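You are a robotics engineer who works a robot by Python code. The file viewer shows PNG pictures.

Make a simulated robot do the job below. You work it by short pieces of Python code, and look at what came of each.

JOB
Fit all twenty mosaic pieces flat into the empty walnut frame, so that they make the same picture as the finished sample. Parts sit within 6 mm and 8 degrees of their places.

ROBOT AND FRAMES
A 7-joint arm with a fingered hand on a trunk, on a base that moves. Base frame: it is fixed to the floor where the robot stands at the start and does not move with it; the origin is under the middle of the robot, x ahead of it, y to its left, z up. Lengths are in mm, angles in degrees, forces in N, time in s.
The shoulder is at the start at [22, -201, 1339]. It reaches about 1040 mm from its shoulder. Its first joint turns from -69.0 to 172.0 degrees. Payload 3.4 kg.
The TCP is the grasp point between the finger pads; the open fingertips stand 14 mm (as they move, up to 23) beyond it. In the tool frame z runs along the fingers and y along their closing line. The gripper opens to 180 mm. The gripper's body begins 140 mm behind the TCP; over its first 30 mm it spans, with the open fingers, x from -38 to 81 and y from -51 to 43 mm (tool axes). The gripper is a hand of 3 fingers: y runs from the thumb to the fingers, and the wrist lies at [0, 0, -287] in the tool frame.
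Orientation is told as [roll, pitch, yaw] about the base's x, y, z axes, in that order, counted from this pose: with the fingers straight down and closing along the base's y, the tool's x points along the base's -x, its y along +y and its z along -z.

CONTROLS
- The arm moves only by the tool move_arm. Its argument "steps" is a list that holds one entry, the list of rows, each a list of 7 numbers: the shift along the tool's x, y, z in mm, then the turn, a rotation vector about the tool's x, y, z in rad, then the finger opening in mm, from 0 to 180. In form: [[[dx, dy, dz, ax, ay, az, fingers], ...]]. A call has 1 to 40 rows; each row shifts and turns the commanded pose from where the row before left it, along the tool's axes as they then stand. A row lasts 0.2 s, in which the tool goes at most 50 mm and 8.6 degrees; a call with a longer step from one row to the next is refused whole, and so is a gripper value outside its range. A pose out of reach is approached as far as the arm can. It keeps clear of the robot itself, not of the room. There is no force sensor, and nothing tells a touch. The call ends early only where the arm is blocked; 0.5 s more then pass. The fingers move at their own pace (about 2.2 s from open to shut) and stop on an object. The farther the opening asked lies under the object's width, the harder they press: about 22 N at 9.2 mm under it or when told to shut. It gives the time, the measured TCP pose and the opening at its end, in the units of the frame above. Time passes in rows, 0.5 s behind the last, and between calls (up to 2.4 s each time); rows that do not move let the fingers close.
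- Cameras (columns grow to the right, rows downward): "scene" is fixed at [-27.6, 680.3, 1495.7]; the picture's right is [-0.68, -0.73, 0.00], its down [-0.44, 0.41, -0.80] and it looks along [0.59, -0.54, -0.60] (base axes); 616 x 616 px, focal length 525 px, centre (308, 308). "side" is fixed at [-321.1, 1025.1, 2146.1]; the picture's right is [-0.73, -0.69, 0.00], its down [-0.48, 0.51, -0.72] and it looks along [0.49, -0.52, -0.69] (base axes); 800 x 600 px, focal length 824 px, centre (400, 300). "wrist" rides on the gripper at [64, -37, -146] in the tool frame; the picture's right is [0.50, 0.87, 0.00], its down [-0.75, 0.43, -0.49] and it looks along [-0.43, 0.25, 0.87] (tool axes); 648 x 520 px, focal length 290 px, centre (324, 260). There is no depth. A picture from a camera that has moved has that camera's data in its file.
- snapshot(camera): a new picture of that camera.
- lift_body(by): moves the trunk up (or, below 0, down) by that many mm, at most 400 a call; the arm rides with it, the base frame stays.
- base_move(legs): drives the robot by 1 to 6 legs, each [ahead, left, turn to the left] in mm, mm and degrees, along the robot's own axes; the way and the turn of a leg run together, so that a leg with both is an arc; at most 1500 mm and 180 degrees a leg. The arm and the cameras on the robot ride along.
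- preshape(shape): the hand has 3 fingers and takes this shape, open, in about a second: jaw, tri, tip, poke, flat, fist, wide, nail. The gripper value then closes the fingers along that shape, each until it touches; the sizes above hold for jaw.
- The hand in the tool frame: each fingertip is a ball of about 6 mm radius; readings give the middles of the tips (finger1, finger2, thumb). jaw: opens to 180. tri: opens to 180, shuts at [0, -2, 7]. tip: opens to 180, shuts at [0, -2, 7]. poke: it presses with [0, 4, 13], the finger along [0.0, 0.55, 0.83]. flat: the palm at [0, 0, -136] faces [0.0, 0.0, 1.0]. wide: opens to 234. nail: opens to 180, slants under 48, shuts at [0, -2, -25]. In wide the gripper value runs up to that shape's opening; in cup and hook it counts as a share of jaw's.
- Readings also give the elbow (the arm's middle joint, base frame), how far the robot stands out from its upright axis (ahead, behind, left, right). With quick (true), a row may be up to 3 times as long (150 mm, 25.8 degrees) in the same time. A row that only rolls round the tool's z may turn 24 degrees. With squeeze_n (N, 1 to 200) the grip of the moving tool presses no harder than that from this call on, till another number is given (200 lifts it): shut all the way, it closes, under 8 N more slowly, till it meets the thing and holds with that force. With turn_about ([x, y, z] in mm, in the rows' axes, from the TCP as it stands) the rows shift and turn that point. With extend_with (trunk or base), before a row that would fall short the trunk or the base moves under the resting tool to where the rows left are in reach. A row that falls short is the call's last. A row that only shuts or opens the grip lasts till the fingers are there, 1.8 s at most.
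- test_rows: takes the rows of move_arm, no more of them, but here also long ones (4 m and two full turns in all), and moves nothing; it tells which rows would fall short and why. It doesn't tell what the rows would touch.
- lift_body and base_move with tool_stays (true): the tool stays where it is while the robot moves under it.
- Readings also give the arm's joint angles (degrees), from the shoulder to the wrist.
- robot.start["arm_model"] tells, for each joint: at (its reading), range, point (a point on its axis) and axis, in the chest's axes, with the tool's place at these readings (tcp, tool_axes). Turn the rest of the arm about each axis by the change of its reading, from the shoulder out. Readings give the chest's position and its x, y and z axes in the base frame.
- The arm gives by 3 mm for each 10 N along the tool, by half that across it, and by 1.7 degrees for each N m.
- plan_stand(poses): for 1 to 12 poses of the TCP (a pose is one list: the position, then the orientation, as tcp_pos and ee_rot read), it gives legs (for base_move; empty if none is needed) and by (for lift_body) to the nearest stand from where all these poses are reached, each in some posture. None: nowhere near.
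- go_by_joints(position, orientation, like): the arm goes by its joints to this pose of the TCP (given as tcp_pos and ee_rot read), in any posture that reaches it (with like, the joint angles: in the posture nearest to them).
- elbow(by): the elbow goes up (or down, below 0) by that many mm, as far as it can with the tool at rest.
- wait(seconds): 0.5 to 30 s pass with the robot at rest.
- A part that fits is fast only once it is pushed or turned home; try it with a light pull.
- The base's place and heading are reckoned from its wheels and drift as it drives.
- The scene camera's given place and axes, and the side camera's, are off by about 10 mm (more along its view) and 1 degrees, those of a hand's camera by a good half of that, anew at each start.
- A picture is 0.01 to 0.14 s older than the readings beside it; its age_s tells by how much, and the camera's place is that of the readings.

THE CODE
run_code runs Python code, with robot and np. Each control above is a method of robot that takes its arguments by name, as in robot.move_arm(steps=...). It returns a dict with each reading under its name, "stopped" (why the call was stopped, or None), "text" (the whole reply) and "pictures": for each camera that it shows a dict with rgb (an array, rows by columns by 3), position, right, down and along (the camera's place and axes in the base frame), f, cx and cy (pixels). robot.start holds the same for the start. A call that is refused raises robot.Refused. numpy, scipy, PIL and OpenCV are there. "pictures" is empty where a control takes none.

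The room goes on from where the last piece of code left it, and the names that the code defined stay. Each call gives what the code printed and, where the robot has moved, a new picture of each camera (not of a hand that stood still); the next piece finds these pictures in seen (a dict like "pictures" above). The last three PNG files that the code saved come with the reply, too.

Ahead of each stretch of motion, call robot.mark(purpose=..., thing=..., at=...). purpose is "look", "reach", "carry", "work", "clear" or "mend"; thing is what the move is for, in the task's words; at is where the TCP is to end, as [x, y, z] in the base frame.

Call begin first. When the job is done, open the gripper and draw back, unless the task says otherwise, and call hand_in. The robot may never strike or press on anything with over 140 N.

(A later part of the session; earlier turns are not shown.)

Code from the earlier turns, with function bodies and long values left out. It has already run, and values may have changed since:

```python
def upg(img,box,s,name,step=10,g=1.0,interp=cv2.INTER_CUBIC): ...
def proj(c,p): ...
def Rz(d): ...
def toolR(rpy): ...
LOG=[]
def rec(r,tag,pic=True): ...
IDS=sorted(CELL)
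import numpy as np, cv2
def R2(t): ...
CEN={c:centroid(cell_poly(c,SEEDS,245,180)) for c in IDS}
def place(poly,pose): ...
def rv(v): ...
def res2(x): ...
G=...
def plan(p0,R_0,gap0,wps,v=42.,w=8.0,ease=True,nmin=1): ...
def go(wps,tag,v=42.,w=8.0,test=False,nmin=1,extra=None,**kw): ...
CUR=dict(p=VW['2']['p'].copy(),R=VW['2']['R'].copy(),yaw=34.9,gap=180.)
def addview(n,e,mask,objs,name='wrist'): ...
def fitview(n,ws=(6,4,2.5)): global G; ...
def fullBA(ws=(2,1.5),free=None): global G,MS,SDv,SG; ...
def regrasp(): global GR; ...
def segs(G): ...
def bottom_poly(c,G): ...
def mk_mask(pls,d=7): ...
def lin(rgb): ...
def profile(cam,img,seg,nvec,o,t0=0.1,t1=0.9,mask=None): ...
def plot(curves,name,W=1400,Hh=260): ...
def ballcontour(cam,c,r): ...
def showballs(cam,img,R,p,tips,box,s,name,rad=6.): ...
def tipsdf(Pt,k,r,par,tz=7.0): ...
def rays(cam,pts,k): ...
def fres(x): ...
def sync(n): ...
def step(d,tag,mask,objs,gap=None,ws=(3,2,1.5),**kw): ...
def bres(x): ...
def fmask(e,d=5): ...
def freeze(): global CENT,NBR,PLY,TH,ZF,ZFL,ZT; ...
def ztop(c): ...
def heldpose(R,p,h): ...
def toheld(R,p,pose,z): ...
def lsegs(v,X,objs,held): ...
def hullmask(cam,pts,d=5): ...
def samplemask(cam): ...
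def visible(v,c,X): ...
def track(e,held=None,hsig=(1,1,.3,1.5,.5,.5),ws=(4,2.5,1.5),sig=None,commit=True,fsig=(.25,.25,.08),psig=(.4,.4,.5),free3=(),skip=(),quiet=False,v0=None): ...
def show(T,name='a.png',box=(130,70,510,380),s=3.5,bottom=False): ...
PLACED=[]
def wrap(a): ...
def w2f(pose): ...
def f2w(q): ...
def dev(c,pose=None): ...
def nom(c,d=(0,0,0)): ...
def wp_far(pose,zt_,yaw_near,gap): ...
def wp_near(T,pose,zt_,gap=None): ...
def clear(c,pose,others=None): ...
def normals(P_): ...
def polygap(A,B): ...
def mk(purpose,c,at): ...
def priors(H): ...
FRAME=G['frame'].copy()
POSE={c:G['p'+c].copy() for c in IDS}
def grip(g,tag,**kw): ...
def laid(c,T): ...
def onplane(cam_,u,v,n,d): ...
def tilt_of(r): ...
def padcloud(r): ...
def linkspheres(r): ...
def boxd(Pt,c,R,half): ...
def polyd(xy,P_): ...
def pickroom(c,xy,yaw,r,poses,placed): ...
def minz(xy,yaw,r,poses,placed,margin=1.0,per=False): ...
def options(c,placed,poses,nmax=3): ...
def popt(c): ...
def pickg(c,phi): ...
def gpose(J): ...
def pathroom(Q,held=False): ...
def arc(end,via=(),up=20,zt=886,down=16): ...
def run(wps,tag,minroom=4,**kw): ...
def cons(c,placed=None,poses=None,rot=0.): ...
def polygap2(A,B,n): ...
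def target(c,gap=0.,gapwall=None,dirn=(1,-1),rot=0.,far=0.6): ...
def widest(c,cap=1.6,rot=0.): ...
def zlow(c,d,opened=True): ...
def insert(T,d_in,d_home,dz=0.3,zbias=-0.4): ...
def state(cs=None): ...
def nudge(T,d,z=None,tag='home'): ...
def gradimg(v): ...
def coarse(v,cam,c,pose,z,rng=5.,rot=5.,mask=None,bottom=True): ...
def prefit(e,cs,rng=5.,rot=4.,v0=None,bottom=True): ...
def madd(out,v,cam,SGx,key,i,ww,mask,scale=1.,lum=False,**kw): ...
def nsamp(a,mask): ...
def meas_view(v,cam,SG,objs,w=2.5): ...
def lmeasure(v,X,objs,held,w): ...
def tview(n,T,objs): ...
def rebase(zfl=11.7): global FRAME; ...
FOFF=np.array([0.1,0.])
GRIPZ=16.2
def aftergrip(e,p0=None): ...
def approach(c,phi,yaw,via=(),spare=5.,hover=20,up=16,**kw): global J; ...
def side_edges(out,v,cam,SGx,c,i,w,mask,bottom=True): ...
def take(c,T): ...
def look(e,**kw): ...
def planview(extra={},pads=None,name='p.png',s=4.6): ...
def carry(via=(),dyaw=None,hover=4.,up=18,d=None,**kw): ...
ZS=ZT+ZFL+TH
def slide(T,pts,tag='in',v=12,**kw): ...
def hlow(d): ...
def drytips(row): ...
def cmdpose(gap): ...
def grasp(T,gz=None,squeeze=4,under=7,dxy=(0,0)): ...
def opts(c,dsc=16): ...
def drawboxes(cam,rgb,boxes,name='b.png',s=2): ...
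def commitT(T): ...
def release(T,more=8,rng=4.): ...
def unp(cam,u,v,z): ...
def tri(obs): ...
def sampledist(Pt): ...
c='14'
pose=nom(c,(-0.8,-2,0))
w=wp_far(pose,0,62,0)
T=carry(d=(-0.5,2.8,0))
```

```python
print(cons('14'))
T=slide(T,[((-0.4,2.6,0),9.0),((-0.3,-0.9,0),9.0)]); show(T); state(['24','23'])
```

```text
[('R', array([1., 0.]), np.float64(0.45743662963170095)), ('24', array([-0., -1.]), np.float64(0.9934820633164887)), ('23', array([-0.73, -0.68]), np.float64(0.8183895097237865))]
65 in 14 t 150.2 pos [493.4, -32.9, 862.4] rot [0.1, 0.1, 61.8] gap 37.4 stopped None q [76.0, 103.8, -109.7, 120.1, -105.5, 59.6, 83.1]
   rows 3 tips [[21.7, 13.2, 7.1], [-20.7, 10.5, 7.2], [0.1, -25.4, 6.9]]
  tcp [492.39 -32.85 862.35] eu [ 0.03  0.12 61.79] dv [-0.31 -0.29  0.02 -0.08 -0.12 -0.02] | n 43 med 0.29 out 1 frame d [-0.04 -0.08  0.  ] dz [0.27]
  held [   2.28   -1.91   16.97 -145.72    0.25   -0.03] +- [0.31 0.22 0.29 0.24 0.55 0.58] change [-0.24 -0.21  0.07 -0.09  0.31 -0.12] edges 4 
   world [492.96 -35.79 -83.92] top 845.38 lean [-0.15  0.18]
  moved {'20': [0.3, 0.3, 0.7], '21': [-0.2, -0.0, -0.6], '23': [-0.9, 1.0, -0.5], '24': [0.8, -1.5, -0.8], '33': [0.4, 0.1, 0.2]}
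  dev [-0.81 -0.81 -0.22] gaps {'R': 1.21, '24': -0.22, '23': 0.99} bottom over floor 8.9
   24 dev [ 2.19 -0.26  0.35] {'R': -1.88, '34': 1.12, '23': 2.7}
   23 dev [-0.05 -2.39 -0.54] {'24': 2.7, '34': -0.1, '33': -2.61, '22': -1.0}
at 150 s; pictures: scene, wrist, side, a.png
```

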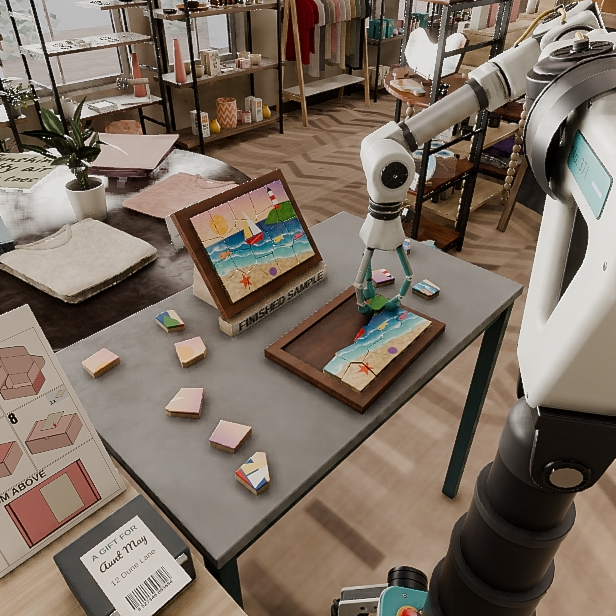

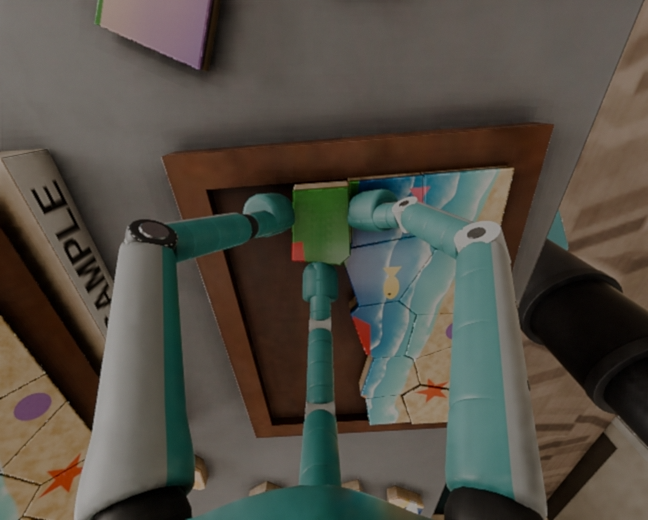

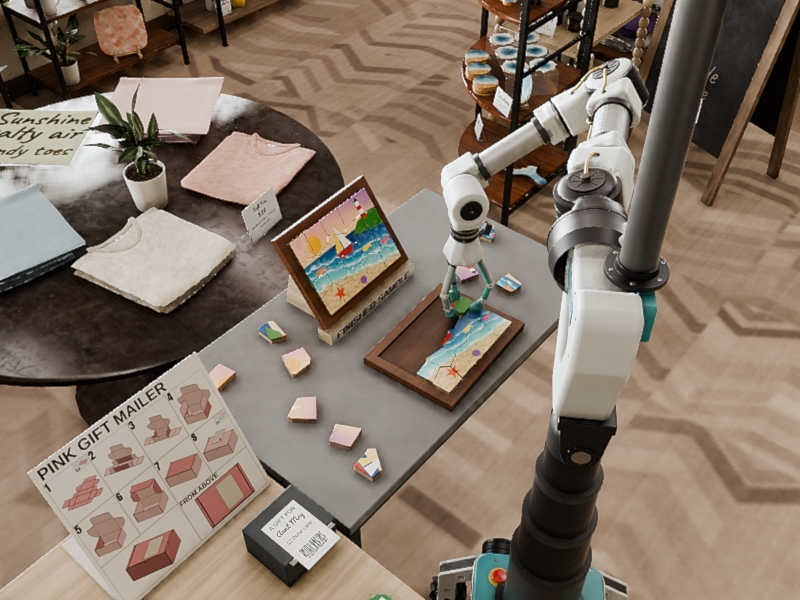

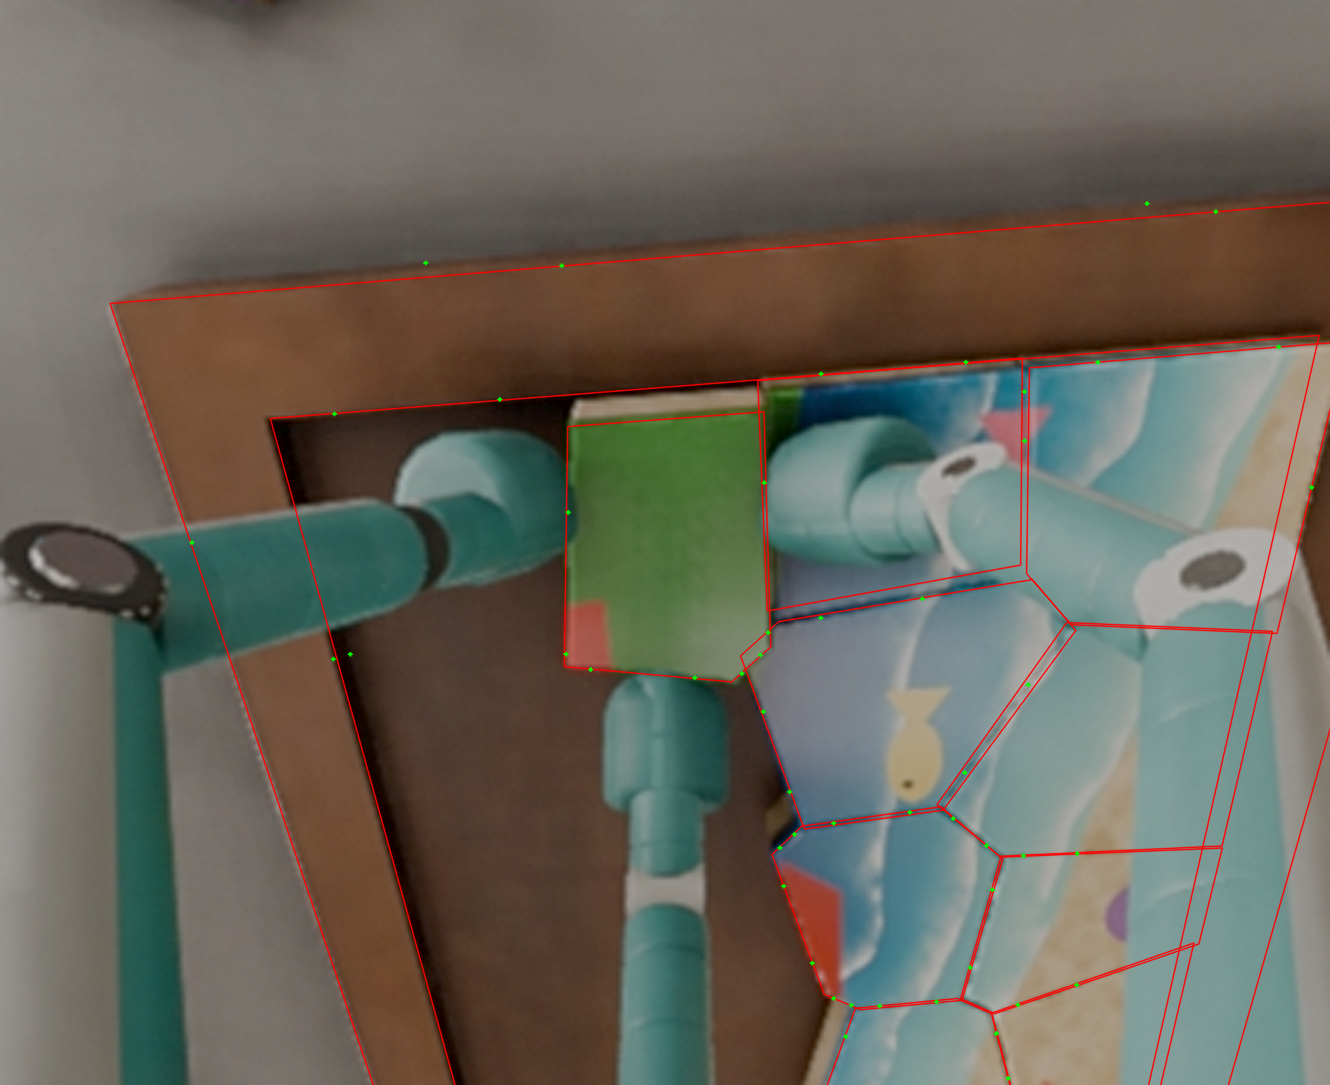

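```python
lib=r'''
from scipy.optimize import least_squares
def seamgaps(D):
    """gaps at both ends of each seam and wall, for pieces at devs D"""
    P_={c:place(PLY[c],np.r_[CEN[c],0]+d) for c,d in D.items()};w,h=G['fdim'][:2]/2;out=[];keys=[]
    for c in D:
        for i,nb in enumerate(NBR[c]):
            v=P_[c][[i,(i+1)%len(P_[c])]]
            if nb in 'TBLR': out+=list({'T':h-v[:,1],'B':h+v[:,1],'L':w+v[:,0],'R':w-v[:,0]}[nb]+0.15);keys+=[(c,nb)]*2
            elif nb in D and c<nb:
                j=NBR[nb].index(c);u=P_[nb][[(j+1)%len(P_[nb]),j]];out+=list((u-v)@NRM[c][i]);keys+=[(c,nb)]*2
    return np.array(out),keys
NRM={c:normals(PLY[c]) for c in IDS}
def settle(fixed={},g0=-0.55,W=4.,quiet=False):
    cs=[c for c in PLACED if c not in fixed];x0=np.array([dev(c) for c in cs]);wt=np.array([1,1,.4])
    def rf(x):
        x=x.reshape(-1,3);g,_=seamgaps({**dict(zip(cs,x)),**fixed});return np.r_[((x-x0)*wt).ravel(),W*np.minimum(g-g0,0)]
    x=least_squares(rf,x0.ravel(),max_nfev=25).x.reshape(-1,3)
    for c,d in zip(cs,x): POSE[c]=nom(c,d)
    if not quiet: print('  settled',{c:np.round(d,1).tolist() for c,d in zip(cs,x-x0) if np.abs(d).max()>.35})
def slide(T,pts,tag='in',v=12,**kw):
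    """held piece through these (dev, height of its underside over the floor) points"""
    c=J['c'];p,R,gp=CUR['p'],CUR['R'],CUR['gap'];rows=[]
    for d,h in pts:
        w=wp_near(T,nom(c,d),ZS+h);r_,p,R,Q=plan(p,R,gp,[w],v=v,ease=False);rows+=r_;yw=w[3]
    r=robot.move_arm(steps=[rows],**kw);e=rec(r,tag+' '+c);CUR.update(p=p,R=R,yaw=yw);e['cmd']=dict(CUR);print('   rows',len(rows),'tips',r['fingertips'])
    if len(r['text'].split('out of reach'))>1: print(r['text'])
    T=track(e,held=c,commit=False,quiet=True,psig=(.5,.5,.6))
    if T['hz']<ZS+13.5: settle({c:dev(c,T['hw'])})
    T=look(e,psig=(.5,.5,.6),v0=T['X']['v'],ws=(2.5,1.5));settle({c:dev(c,T['hw'])} if T['hz']<ZS+13.5 else {});return T
'''
open('lib13.py','w').write(lib);exec(lib)
for c in PLACED: POSE[c]=LOG[64]['T']['X'][c][:3].copy() if c in LOG[64]['T']['X'] else POSE[c]
settle();T=release(T);settle();show(T);state();opts('13',22)
```

```text
settled {}
66 open 14 t 151.2 pos [492.9, -32.9, 862.4] rot [0.2, 0.1, 61.8] gap 43.8 stopped None q [76.0, 103.8, -109.7, 120.1, -105.5, 59.6, 83.0]
   tips [[26.3, 13.7, 6.8], [-22.9, 12.8, 7.6], [0.5, -28.2, 6.7]]
  coarse 14 [-0.8 -1.2  1. ]
  tcp [491.98 -33.06 862.28] eu [ 0.13  0.17 61.84] dv [-0.25 -0.48 -0.04 -0.1  -0.09  0.01] | n 42 med 0.36 out 1 frame d [ 0.02 -0.13  0.02] dz [0.32]
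  moved {'14': [-0.0, -0.4, -0.5], '23': [-0.4, 0.2, -0.3]}
   14 dev [ 0.55 -1.81  0.26] {'R': -0.17, '24': -0.41, '23': 0.44}
  settled {}
   34 dev [ 0.69 -0.95  0.17] {'23': -0.16, '24': 0.09, 'R': -0.31, 'B': -0.7, '33': -0.26}
   33 dev [ 1.52 -0.79  0.02] {'22': 0.26, '23': -0.56, '34': -0.26, 'B': -0.47, '32': 0.03}
   32 dev [ 2.02 -0.48 -0.07] {'21': 0.71, '22': -0.28, '33': 0.03, 'B': -0.17, '31': -0.55}
   31 dev [ 2.75  0.63 -0.05] {'21': 0.31, '32': -0.55, 'B': 0.93, '30': 2.64}
   30 dev [ 0.03 -0.51 -0.51] {'20': -0.01, '21': 2.83, '31': 2.64, 'B': -0.33, 'L': 0.25}
   24 dev [ 0.31 -1.16  1.09] {'14': -0.41, 'R': -0.29, '34': 0.09, '23': -0.38}
   23 dev [ 0.87 -1.72  0.02] {'14': 0.22, '24': -0.38, '34': -0.16, '33': -0.56, '22': -0.12}
   22 dev [ 1.5  -1.21  0.01] {'23': -0.12, '33': 0.26, '32': -0.28, '21': -0.5}
   21 dev [2.41 0.41 0.32] {'22': -0.5, '32': 0.71, '31': 0.31, '30': 2.83, '20': -0.27}
   20 dev [2.94 0.56 1.29] {'21': -0.27, '30': -0.01, 'L': 3.04}
   14 dev [ 0.55 -1.81  0.26] {'R': -0.17, '24': -0.41, '23': 0.22}
phi  71 r 27.5 mg 12.1 off [24.  2. 25.] sc 30 drop [-4.8 -4.8  9.1] | 85->197 (thumb 191) room -7 sample; 205->317 (thumb 311) room -0 sample; 325->437 (thumb 71) room -0 sample; 
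phi  67 r 27.5 mg 10.3 off [28.  2. 21.] sc 34 drop [-4.8 -4.8  9.1] | 81->193 (thumb 187) room -12 sample; 201->313 (thumb 307) room -1 sample; 321->433 (thumb 67) room -1 sample; 
phi  75 r 27.6 mg 9.3 off [20.  6. 29.] sc 36 drop [ 5.8 -4.8  9.1] | 89->201 (thumb 195) room -2 sample; 209->321 (thumb 315) room 1 sample; 329->441 (thumb 75) room 1 sample; 
phi  63 r 27.7 mg 7.5 off [32.  6. 17.] sc 41 drop [-4.8 -4.8  9.1] | 77->189 (thumb 183) room -17 sample; 197->309 (thumb 303) room -1 sample; 317->429 (thumb 63) room -1 sample; 
phi  10 r 29.0 mg 12.3 off [21. 35. 36.] sc 45 drop [-4.8  9.1  9.1] | 24->136 (thumb 130) room 6 sample; 144->256 (thumb 250) room 7 sample; 264->376 (thumb 10) room 7 sample; 
phi  79 r 27.8 mg 6.6 off [16. 10. 33.] sc 45 drop [ 8.3 -4.8  9.1] | 93->205 (thumb 199) room 2 sample; 213->325 (thumb 319) room 2 sample; 333->445 (thumb 79) room 2 sample; 
phi   6 r 29.3 mg 10.5 off [17. 31. 40.] sc 47 drop [-4.8  9.1  9.1] | 20->132 (thumb 126) room 8 sample; 140->252 (thumb 246) room 8 sample; 260->372 (thumb 6) room 8 sample; 
phi  14 r 28.9 mg 8.9 off [25. 39. 32.] sc 50 drop [-4.8  9.1  9.1] | 28->140 (thumb 134) room 3 sample; 148->260 (thumb 254) room 6 sample; 268->380 (thumb 14) room 6 sample;
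at 151 s; pictures: scene, wrist, side, a.png
```

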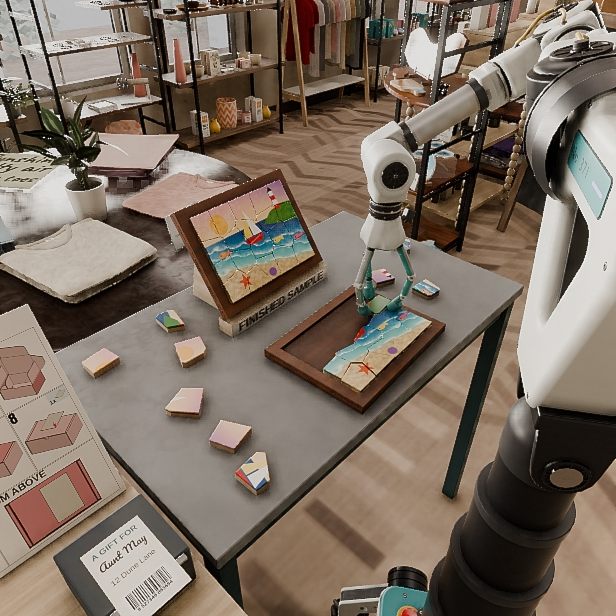

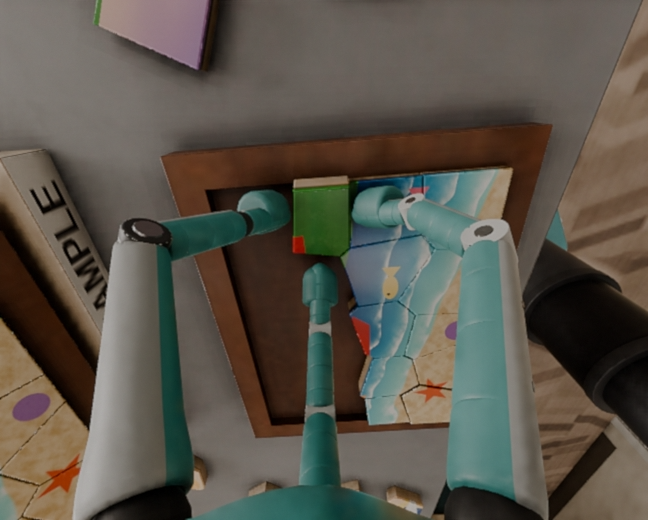

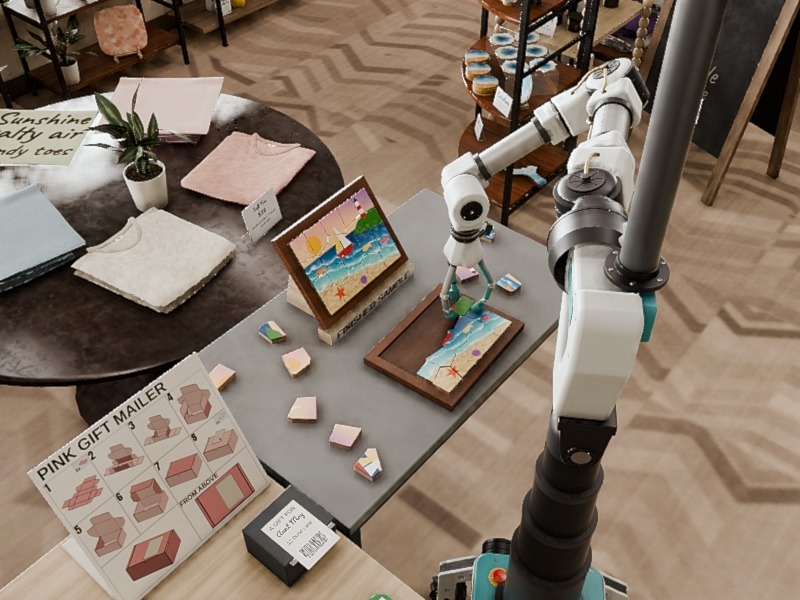

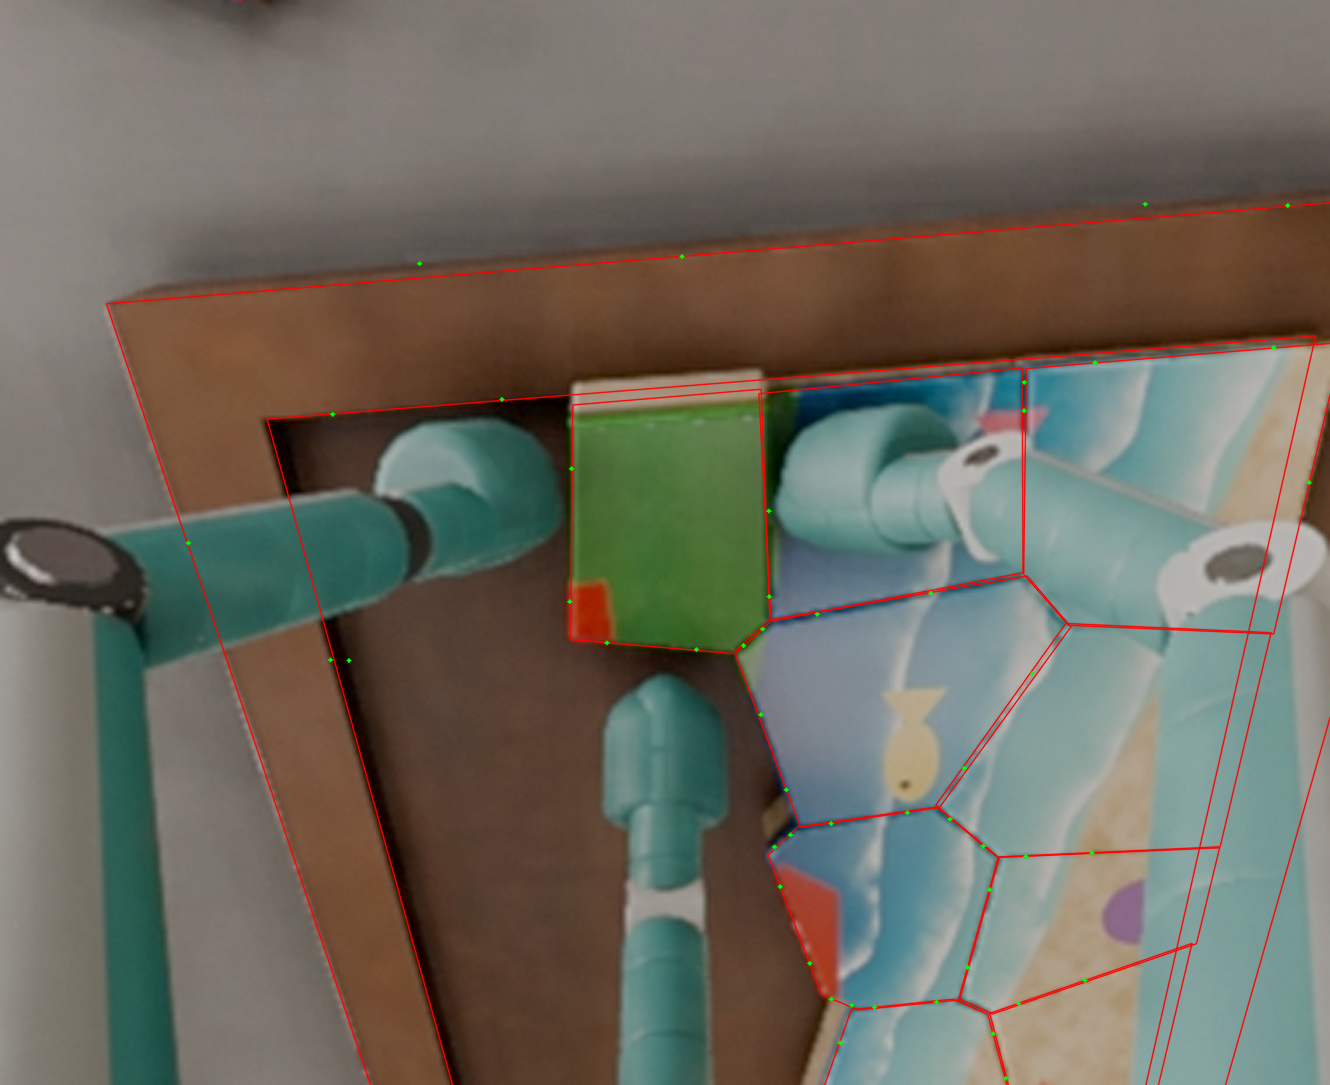

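```python
e=LOG[-1];cam=T['cam'];upg(e['pics']['wrist']['rgb'],(265,155,385,280),8,'b.png')
upg(seen['scene']['rgb'],(345,275,415,335),14,'c.png')
print(PLY['14'],NBR['14'])
```

```text
[[-18.24  20.41]
 [ 26.78  14.06]
 [ 26.78 -18.19]
 [-17.08 -18.09]
 [-24.04 -10.56]] ['04', 'R', '24', '23', '13']
at 151 s; pictures: b.png, c.png
```

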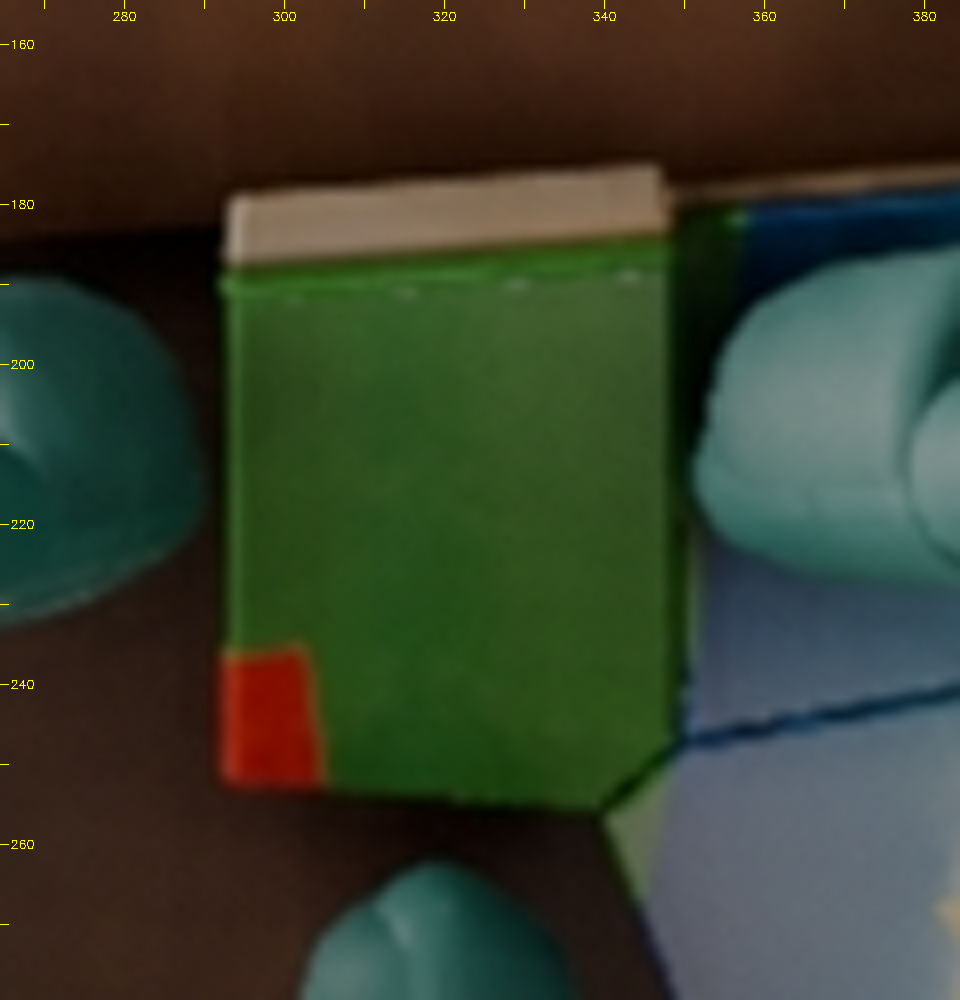

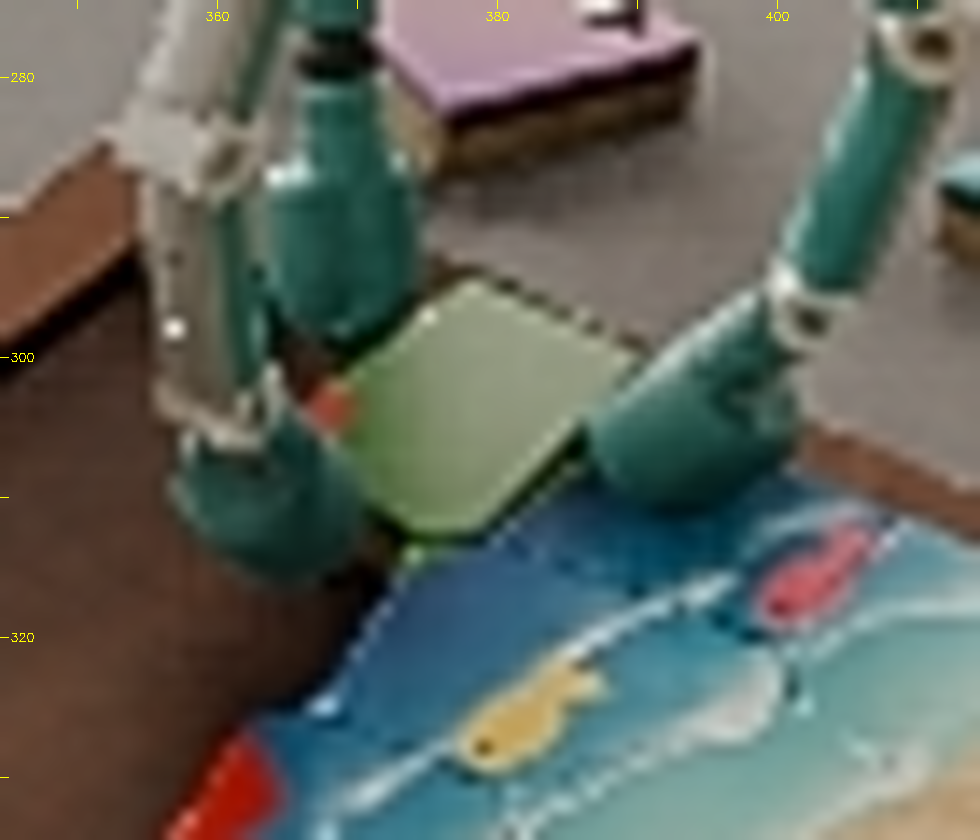

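```python
def f3(p): return np.r_[(p[:2]-FRAME[:2])@R2(FRAME[2]),p[2]-ZS]
print('overhang',[f3(unp(cam,u,v,ZT+ZF))[0]-G['fdim'][0]/2 for u,v in ((293,179),(347,175))])
obs=[((0,0),(292.3,252.7)),((1,0),(292,189.5)),((2,0),(348.2,186)),((3,0),(348.8,247.5)),((4,0),(339.5,256)),((1,-TH),(293,179)),((2,-TH),(347,175))]
def pts3(x):
    R_=Rz(FRAME[2])@rv([x[4],x[5],0])@Rz(x[2]);o=np.r_[nom('14',(x[0],x[1],0))[:2],ZS+x[3]]
    return lambda i,z:o+R_@np.r_[PLY['14'][i],z]
def rf(x):
    f=pts3(x);return np.r_[np.concatenate([proj(cam,f(*k))-uv for k,uv in obs]),3*(f(4,-TH)[2]-ZT-ZFL-.2),3*(f(2,-TH)[2]-ZT-ZF-.3)]
s_=least_squares(rf,[0,-1,0,3.5,0,-8]);print(s_.x,np.round(s_.fun,1));f=pts3(s_.x)
print([np.round(f3(f(i,z)),1) for z in (0,-TH) for i in range(5)])
print('tcp',f3(T['p']),'tips',[f3(T['p']+T['R']@t) for t in np.array(e['fingertips'])], G['fdim'])
```

```text
overhang [np.float64(2.353722979215391), np.float64(2.173639292307783)]
[ 0.61 -1.46 -0.02  3.49 -0.3  -8.48] [-0.  -0.2  0.3 -0.2 -0.1 -1.   0.6 -0.4 -0.9  0.2  0.8  0.7 -0.8  0.7 -0.1  0.3]
[array([80.8, 43.5,  0.7]), array([125.3,  37.1,   7.4]), array([125.3,   4.9,   7.5]), array([81.9,  5. ,  1.1]), array([75. , 12.5,  0. ]), array([ 82.8,  43.4, -13.1]), array([127.3,  37. ,  -6.4]), array([127.3,   4.8,  -6.2]), array([ 83.9,   4.9, -12.7]), array([ 77.1,  12.4, -13.8])]
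tcp [94.43 23.   25.82] tips [array([108.36,  -3.21,  19.13]), array([68.31, 25.38, 18.19]), array([110.81,  45.94,  19.06])] [250.84 184.56 293.59 227.57]
at 151 s; pictures: none, as the robot has not moved
```

```python
pc=padcloud(26.)[-len(padcloud(26.))//3:]
m=np.abs(pc[:,0])<.1;print(np.c_[-pc[m,1],pc[m,2]].T)
# first touch of each pad on the tilted piece as the fingers close
V=np.array([f(i,0) for i in range(5)]);nrm=np.cross(V[1]-V[0],V[2]-V[0]);nrm/=np.linalg.norm(nrm)*np.sign(nrm[2])
for r in np.arange(30,17,-1.):
    W=padcloud(r)@T['R'].T+T['p'];ins=polyd(W[:,:2],V[:,:2])<0;pen=np.where(ins,-((W-V[0])@nrm),-9).reshape(3,-1);print(r,np.round(pen.max(1),1))
print(J['shut'],CUR['gap'])
```

```text
[[19.   20.   21.   22.   23.   24.   25.   26.   27.   28.   29.   30.   31.   32.   33.   34.   35.   36.   37.   38.   39.   40.   41.   42.   43.   44.
  45.   46.   47.   48.   49.  ]
 [15.55 18.55 19.8  20.55 21.05 21.55 21.8  21.8  21.8  21.55 21.3  22.05 22.8  23.55 24.3  24.8  25.3  25.3  25.3  25.05 24.55 23.8  22.55 21.3  20.05 18.8
  17.55 16.3  15.05 13.8  12.55]]
30.0 [-9. -9. -9.]
29.0 [-9. -9. -9.]
28.0 [-9. -9. -4.]
27.0 [-4.4 -9.  -2.2]
26.0 [-2.4 -9.  -1. ]
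25.0 [-1.4 -9.  -0.2]
24.0 [-0.9 -9.  -0.2]
23.0 [-0.4 -6.9  0.2]
22.0 [-0.2 -5.6  0.4]
21.0 [ 0.3 -4.9  1.1]
20.0 [ 0.7 -4.6  1.9]
19.0 [ 1.5 -4.4  2.4]
18.0 [ 2.  -4.1  2.9]
34.549825796463686 45.549825796463686
at 151 s; pictures: none, as the robot has not moved
```

```python
dlt=R2(FRAME[2])@np.array([-3.2,2.4]);pt=CUR['p']+np.r_[dlt,0]
mk('mend','14',pt)
e=grip(29.,'pinch 14');upg(e['pics']['wrist']['rgb'],(265,155,385,280),8,'b.png')
```

```text
67 pinch 14 t 152.3 pos [493.2, -33.3, 862.6] rot [0.2, 0.1, 61.8] gap 33.8 stopped None q [76.0, 103.8, -109.7, 120.1, -105.5, 59.7, 83.0]
   tips [[21.6, 12.8, 7.6], [-14.5, 8.7, 6.0], [0.4, -22.3, 6.9]]
at 152 s; pictures: scene, wrist, side, b.png
```

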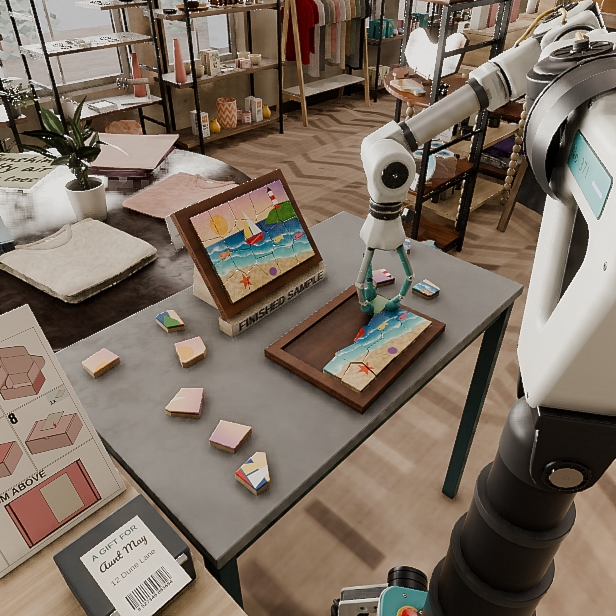

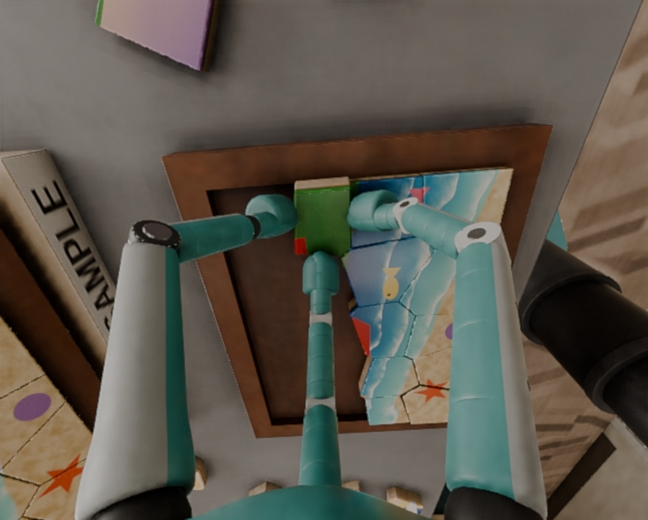

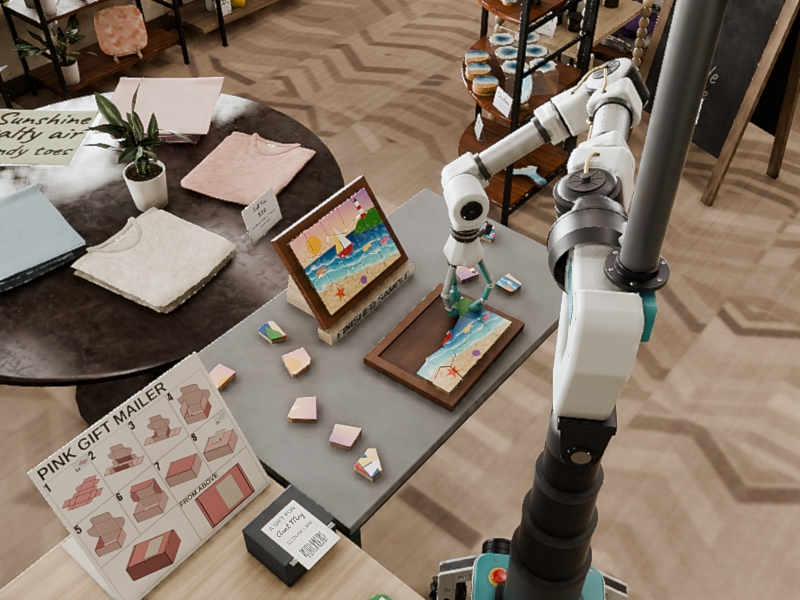

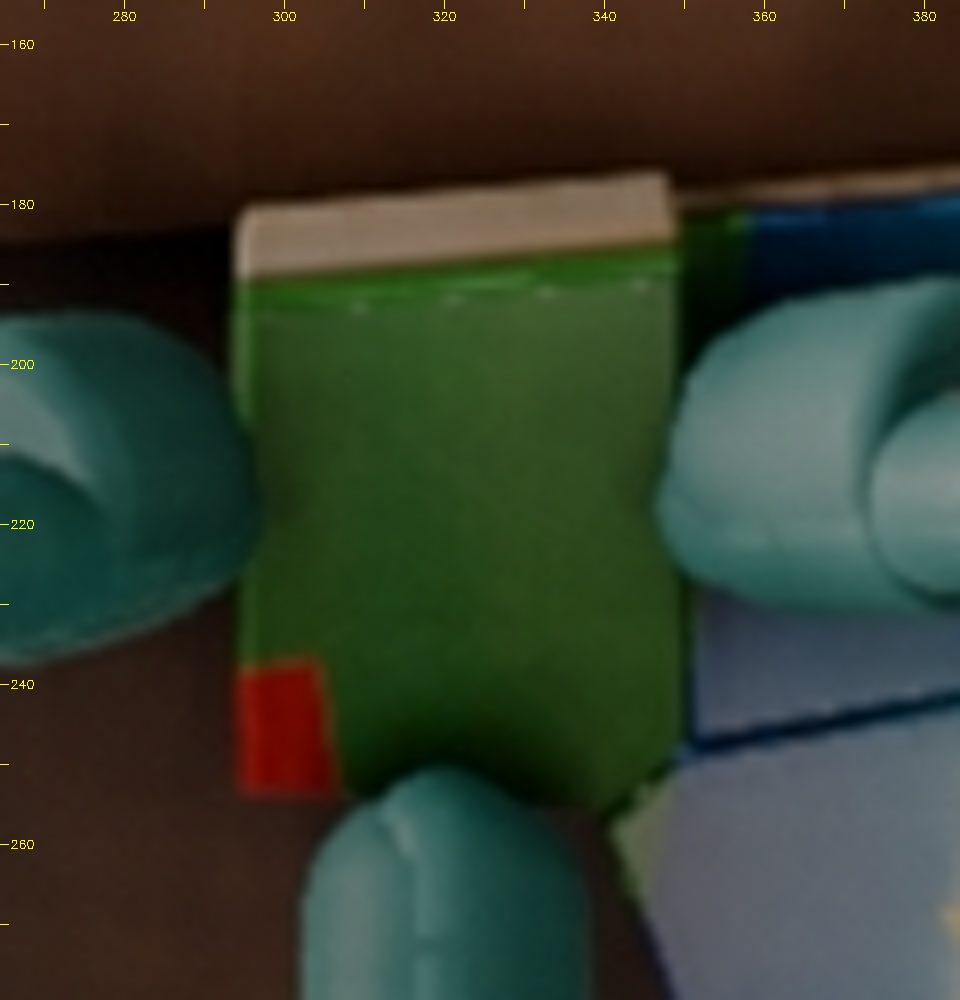

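```python
e=go([(*pt,CUR['yaw'],CUR['gap'])],'ease 14',v=3,nmin=2);upg(e['pics']['wrist']['rgb'],(265,155,385,280),8,'b.png')
```

```text
68 ease 14 t 153.4 pos [493.6, -30.1, 862.0] rot [0.2, 0.1, 61.8] gap 27.6 stopped None q [76.0, 103.2, -109.5, 119.9, -105.4, 59.9, 83.4]
   rows 3 cmd [495.3  -29.3  862.25] 61.78 err [-1.7  -0.8  -0.25] tips [[17.5, 10.3, 6.8], [-17.0, 9.5, 8.7], [-0.1, -19.7, 7.3]] chest z 1335.9
at 153 s; pictures: scene, wrist, side, b.png
```

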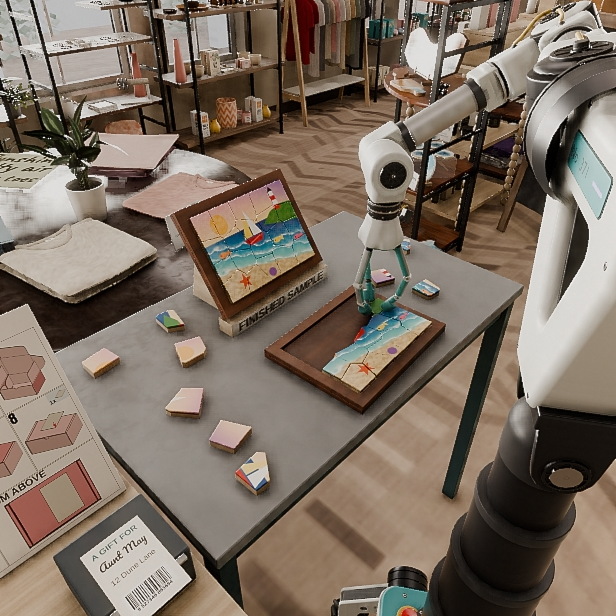

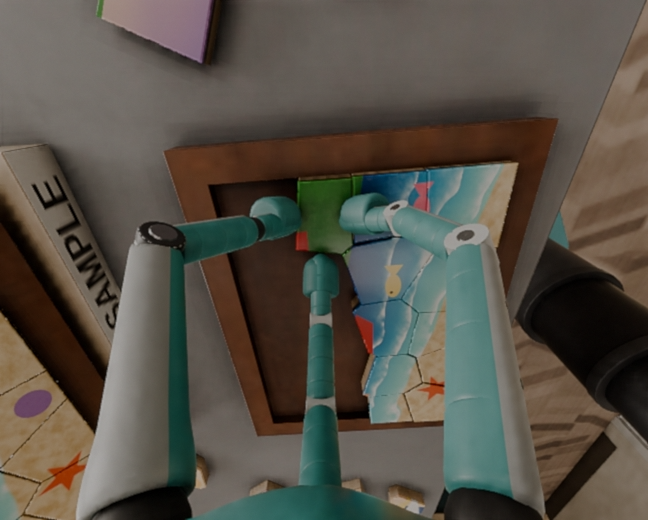

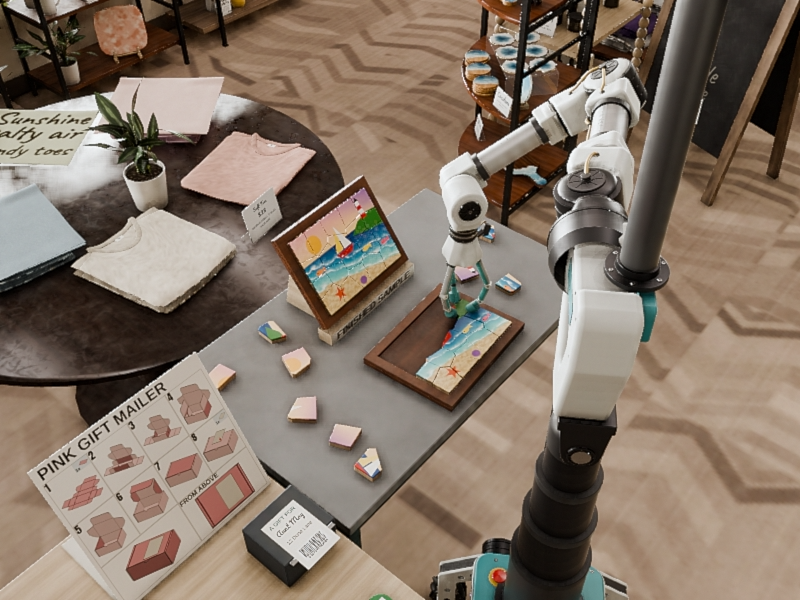

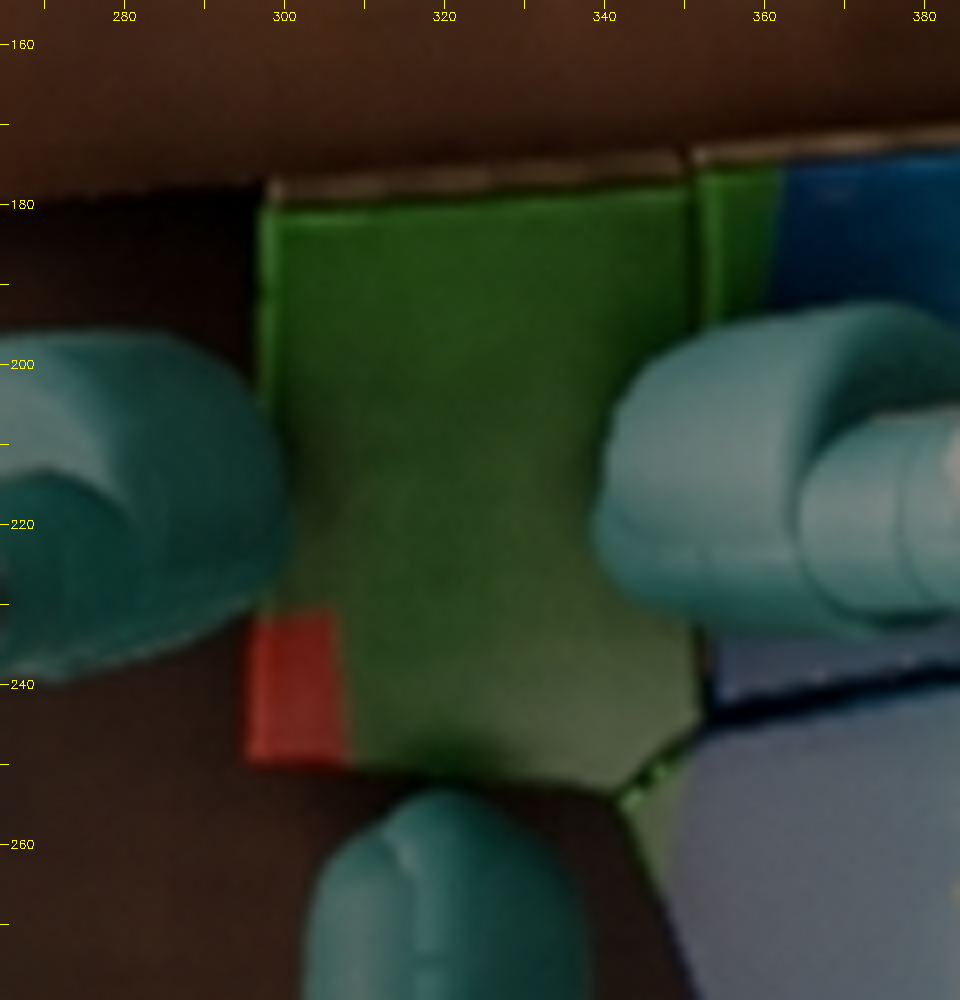

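```python
POSE['14']=nom('14',(0.3,-1.2,0));T=track(LOG[-1],sig={'14':(1,1,1.5),'23':(1,1,1.5)},ws=(3,2,1.5));settle();state(['14','24','23','22']);show(T)
lib=r'''
def gpose(J):
    c,g=J['c'],J['g'];y=g['phi']+POSE[c][2]-270;y=J['yaw']+(y-J['yaw']+60)%120-60
    return place(g['c'][None],POSE[c])[0]-(toolR([0,0,y])@np.r_[FOFF,0])[:2]+J.get('off',0),y
def approach(c,phi,yaw,via=(),spare=6.,hover=20,up=16,off=(0,0),**kw):
    global J
    J=dict(c=c,g=pickg(c,phi),yaw=yaw,off=np.array(off,float));xy,y=gpose(J);J['yaw']=y;J['open']=2*(J['g']['r']+spare-6)
    print('room',pickroom(c,xy,y,J['g']['r']+spare,POSE,PLACED),'yaw',y,'open',J['open'])
    mk('reach',c,(*xy,ZT+TH+GRIPZ))
    e=run(arc((*xy,ZT+TH+GRIPZ+hover,y,J['open']),via,up=up),'above '+c,**kw)
    if e:
        T=track(e,skip=[c],quiet=True,commit=False,ws=(4,2.5,1.5));v0=T['X']['v'];prefit(e,[c],4,4,v0)
        return track(e,ws=(2,1.5),sig={c:(1,1,1.5)},v0=v0)
def dry(wps):
    p,R=CUR['p'],CUR['R'];y0=CUR['yaw'];rows=[]
    for w in wps:
        Rn=toolR([0,0,w[3]]);rows.append([float(x) for x in (*(R.T@(np.array(w[:3])-p)),0,0,-np.radians(w[3]-y0),CUR['gap'])]);p,R,y0=np.array(w[:3]),Rn,w[3]
    return robot.test_rows(steps=[rows])['text'].split('\n')[0]
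def squirt(c,g):
    N=normals(PLY[c]);return -N[g['tr']].sum(0)
'''
open('lib13.py','a').write(lib);exec(lib)
for phi in (67,71,75):
    g=pickg('13',phi)
    for sp,o in ((6,0),(6,4),(8,5.5),(10,7.5)):
        Jt=dict(c='13',g=g,yaw=205,off=o*np.array([np.cos(np.radians(62)),np.sin(np.radians(62))]));xy,y=gpose(Jt);print(phi,sp,o,round(y),pickroom('13',xy,y,g['r']+sp,POSE,PLACED))
    print(squirt('13',g))
q=nom('13')
for ye in (317,325,335): print(ye,dry([(560,260,890,140),(700,330,890,190),(770,298,841,205),(700,330,890,215),(560,260,890,260),(q[0],q[1],862,ye)]))
```

```text
tcp [494.1  -30.19 862.48] eu [ 0.12  0.16 61.86] dv [-0.09 -0.39  0.42 -0.05 -0.09  0.05] | n 43 med 0.39 out 0 frame d [ 0.08 -0.22 -0.01] dz [0.69]
  moved {'14': [-0.6, 0.4, -0.3], '22': [-0.1, 0.5, -0.0], '23': [-0.2, 1.2, 0.9], '24': [0.0, 0.2, -0.4]}
  settled {'23': [0.3, 0.3, -0.4]}
   14 dev [-0.42 -1.75 -0.26] {'R': 0.81, '24': -0.43, '23': 0.27}
   24 dev [-0.09 -1.16  0.69] {'14': -0.43, 'R': 0.28, '34': 0.06, '23': 0.63}
   23 dev [-0.25 -1.5   0.49] {'14': 0.27, '24': 0.63, '34': 0.57, '33': -0.56, '22': -0.56}
   22 dev [ 0.78 -1.35  0.34] {'23': -0.56, '33': 0.24, '32': -0.55, '21': -0.57}
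67 6 0 201 (np.float64(-0.7853453452355037), 'sample')
67 6 4 201 (np.float64(2.7434178628558232), 'sample')
67 8 5.5 201 (np.float64(3.4329243955762756), 'sample')
67 10 7.5 201 (np.float64(4.589163754424877), 'sample')
[0.81 0.12]
71 6 0 205 (np.float64(-0.11979622881026053), 'sample')
71 6 4 205 (np.float64(3.603565607863354), 'sample')
71 8 5.5 205 (np.float64(4.440663635388601), 'sample')
71 10 7.5 205 (np.float64(5.464639258981908), 'sample')
[0.81 0.12]
75 6 0 209 (np.float64(1.0071650071903946), 'sample')
75 6 4 209 (np.float64(4.3589433909327955), 'sample')
75 8 5.5 209 (np.float64(5.125879446022509), 'sample')
75 10 7.5 209 (np.float64(6.343746238928883), 'sample')
[0.81 0.12]
317 every row is in reach
325 every row is in reach
335 would fall short: row 6 (row 6: joint 7 at its end (1 is at the shoulder); short by 22.0 mm and 7.0 degrees; another posture of the arm reaches the last pose; with extend_with the robot looks for a place from which the rows are in reach)
at 153 s; pictures: scene, wrist, side, a.png
```

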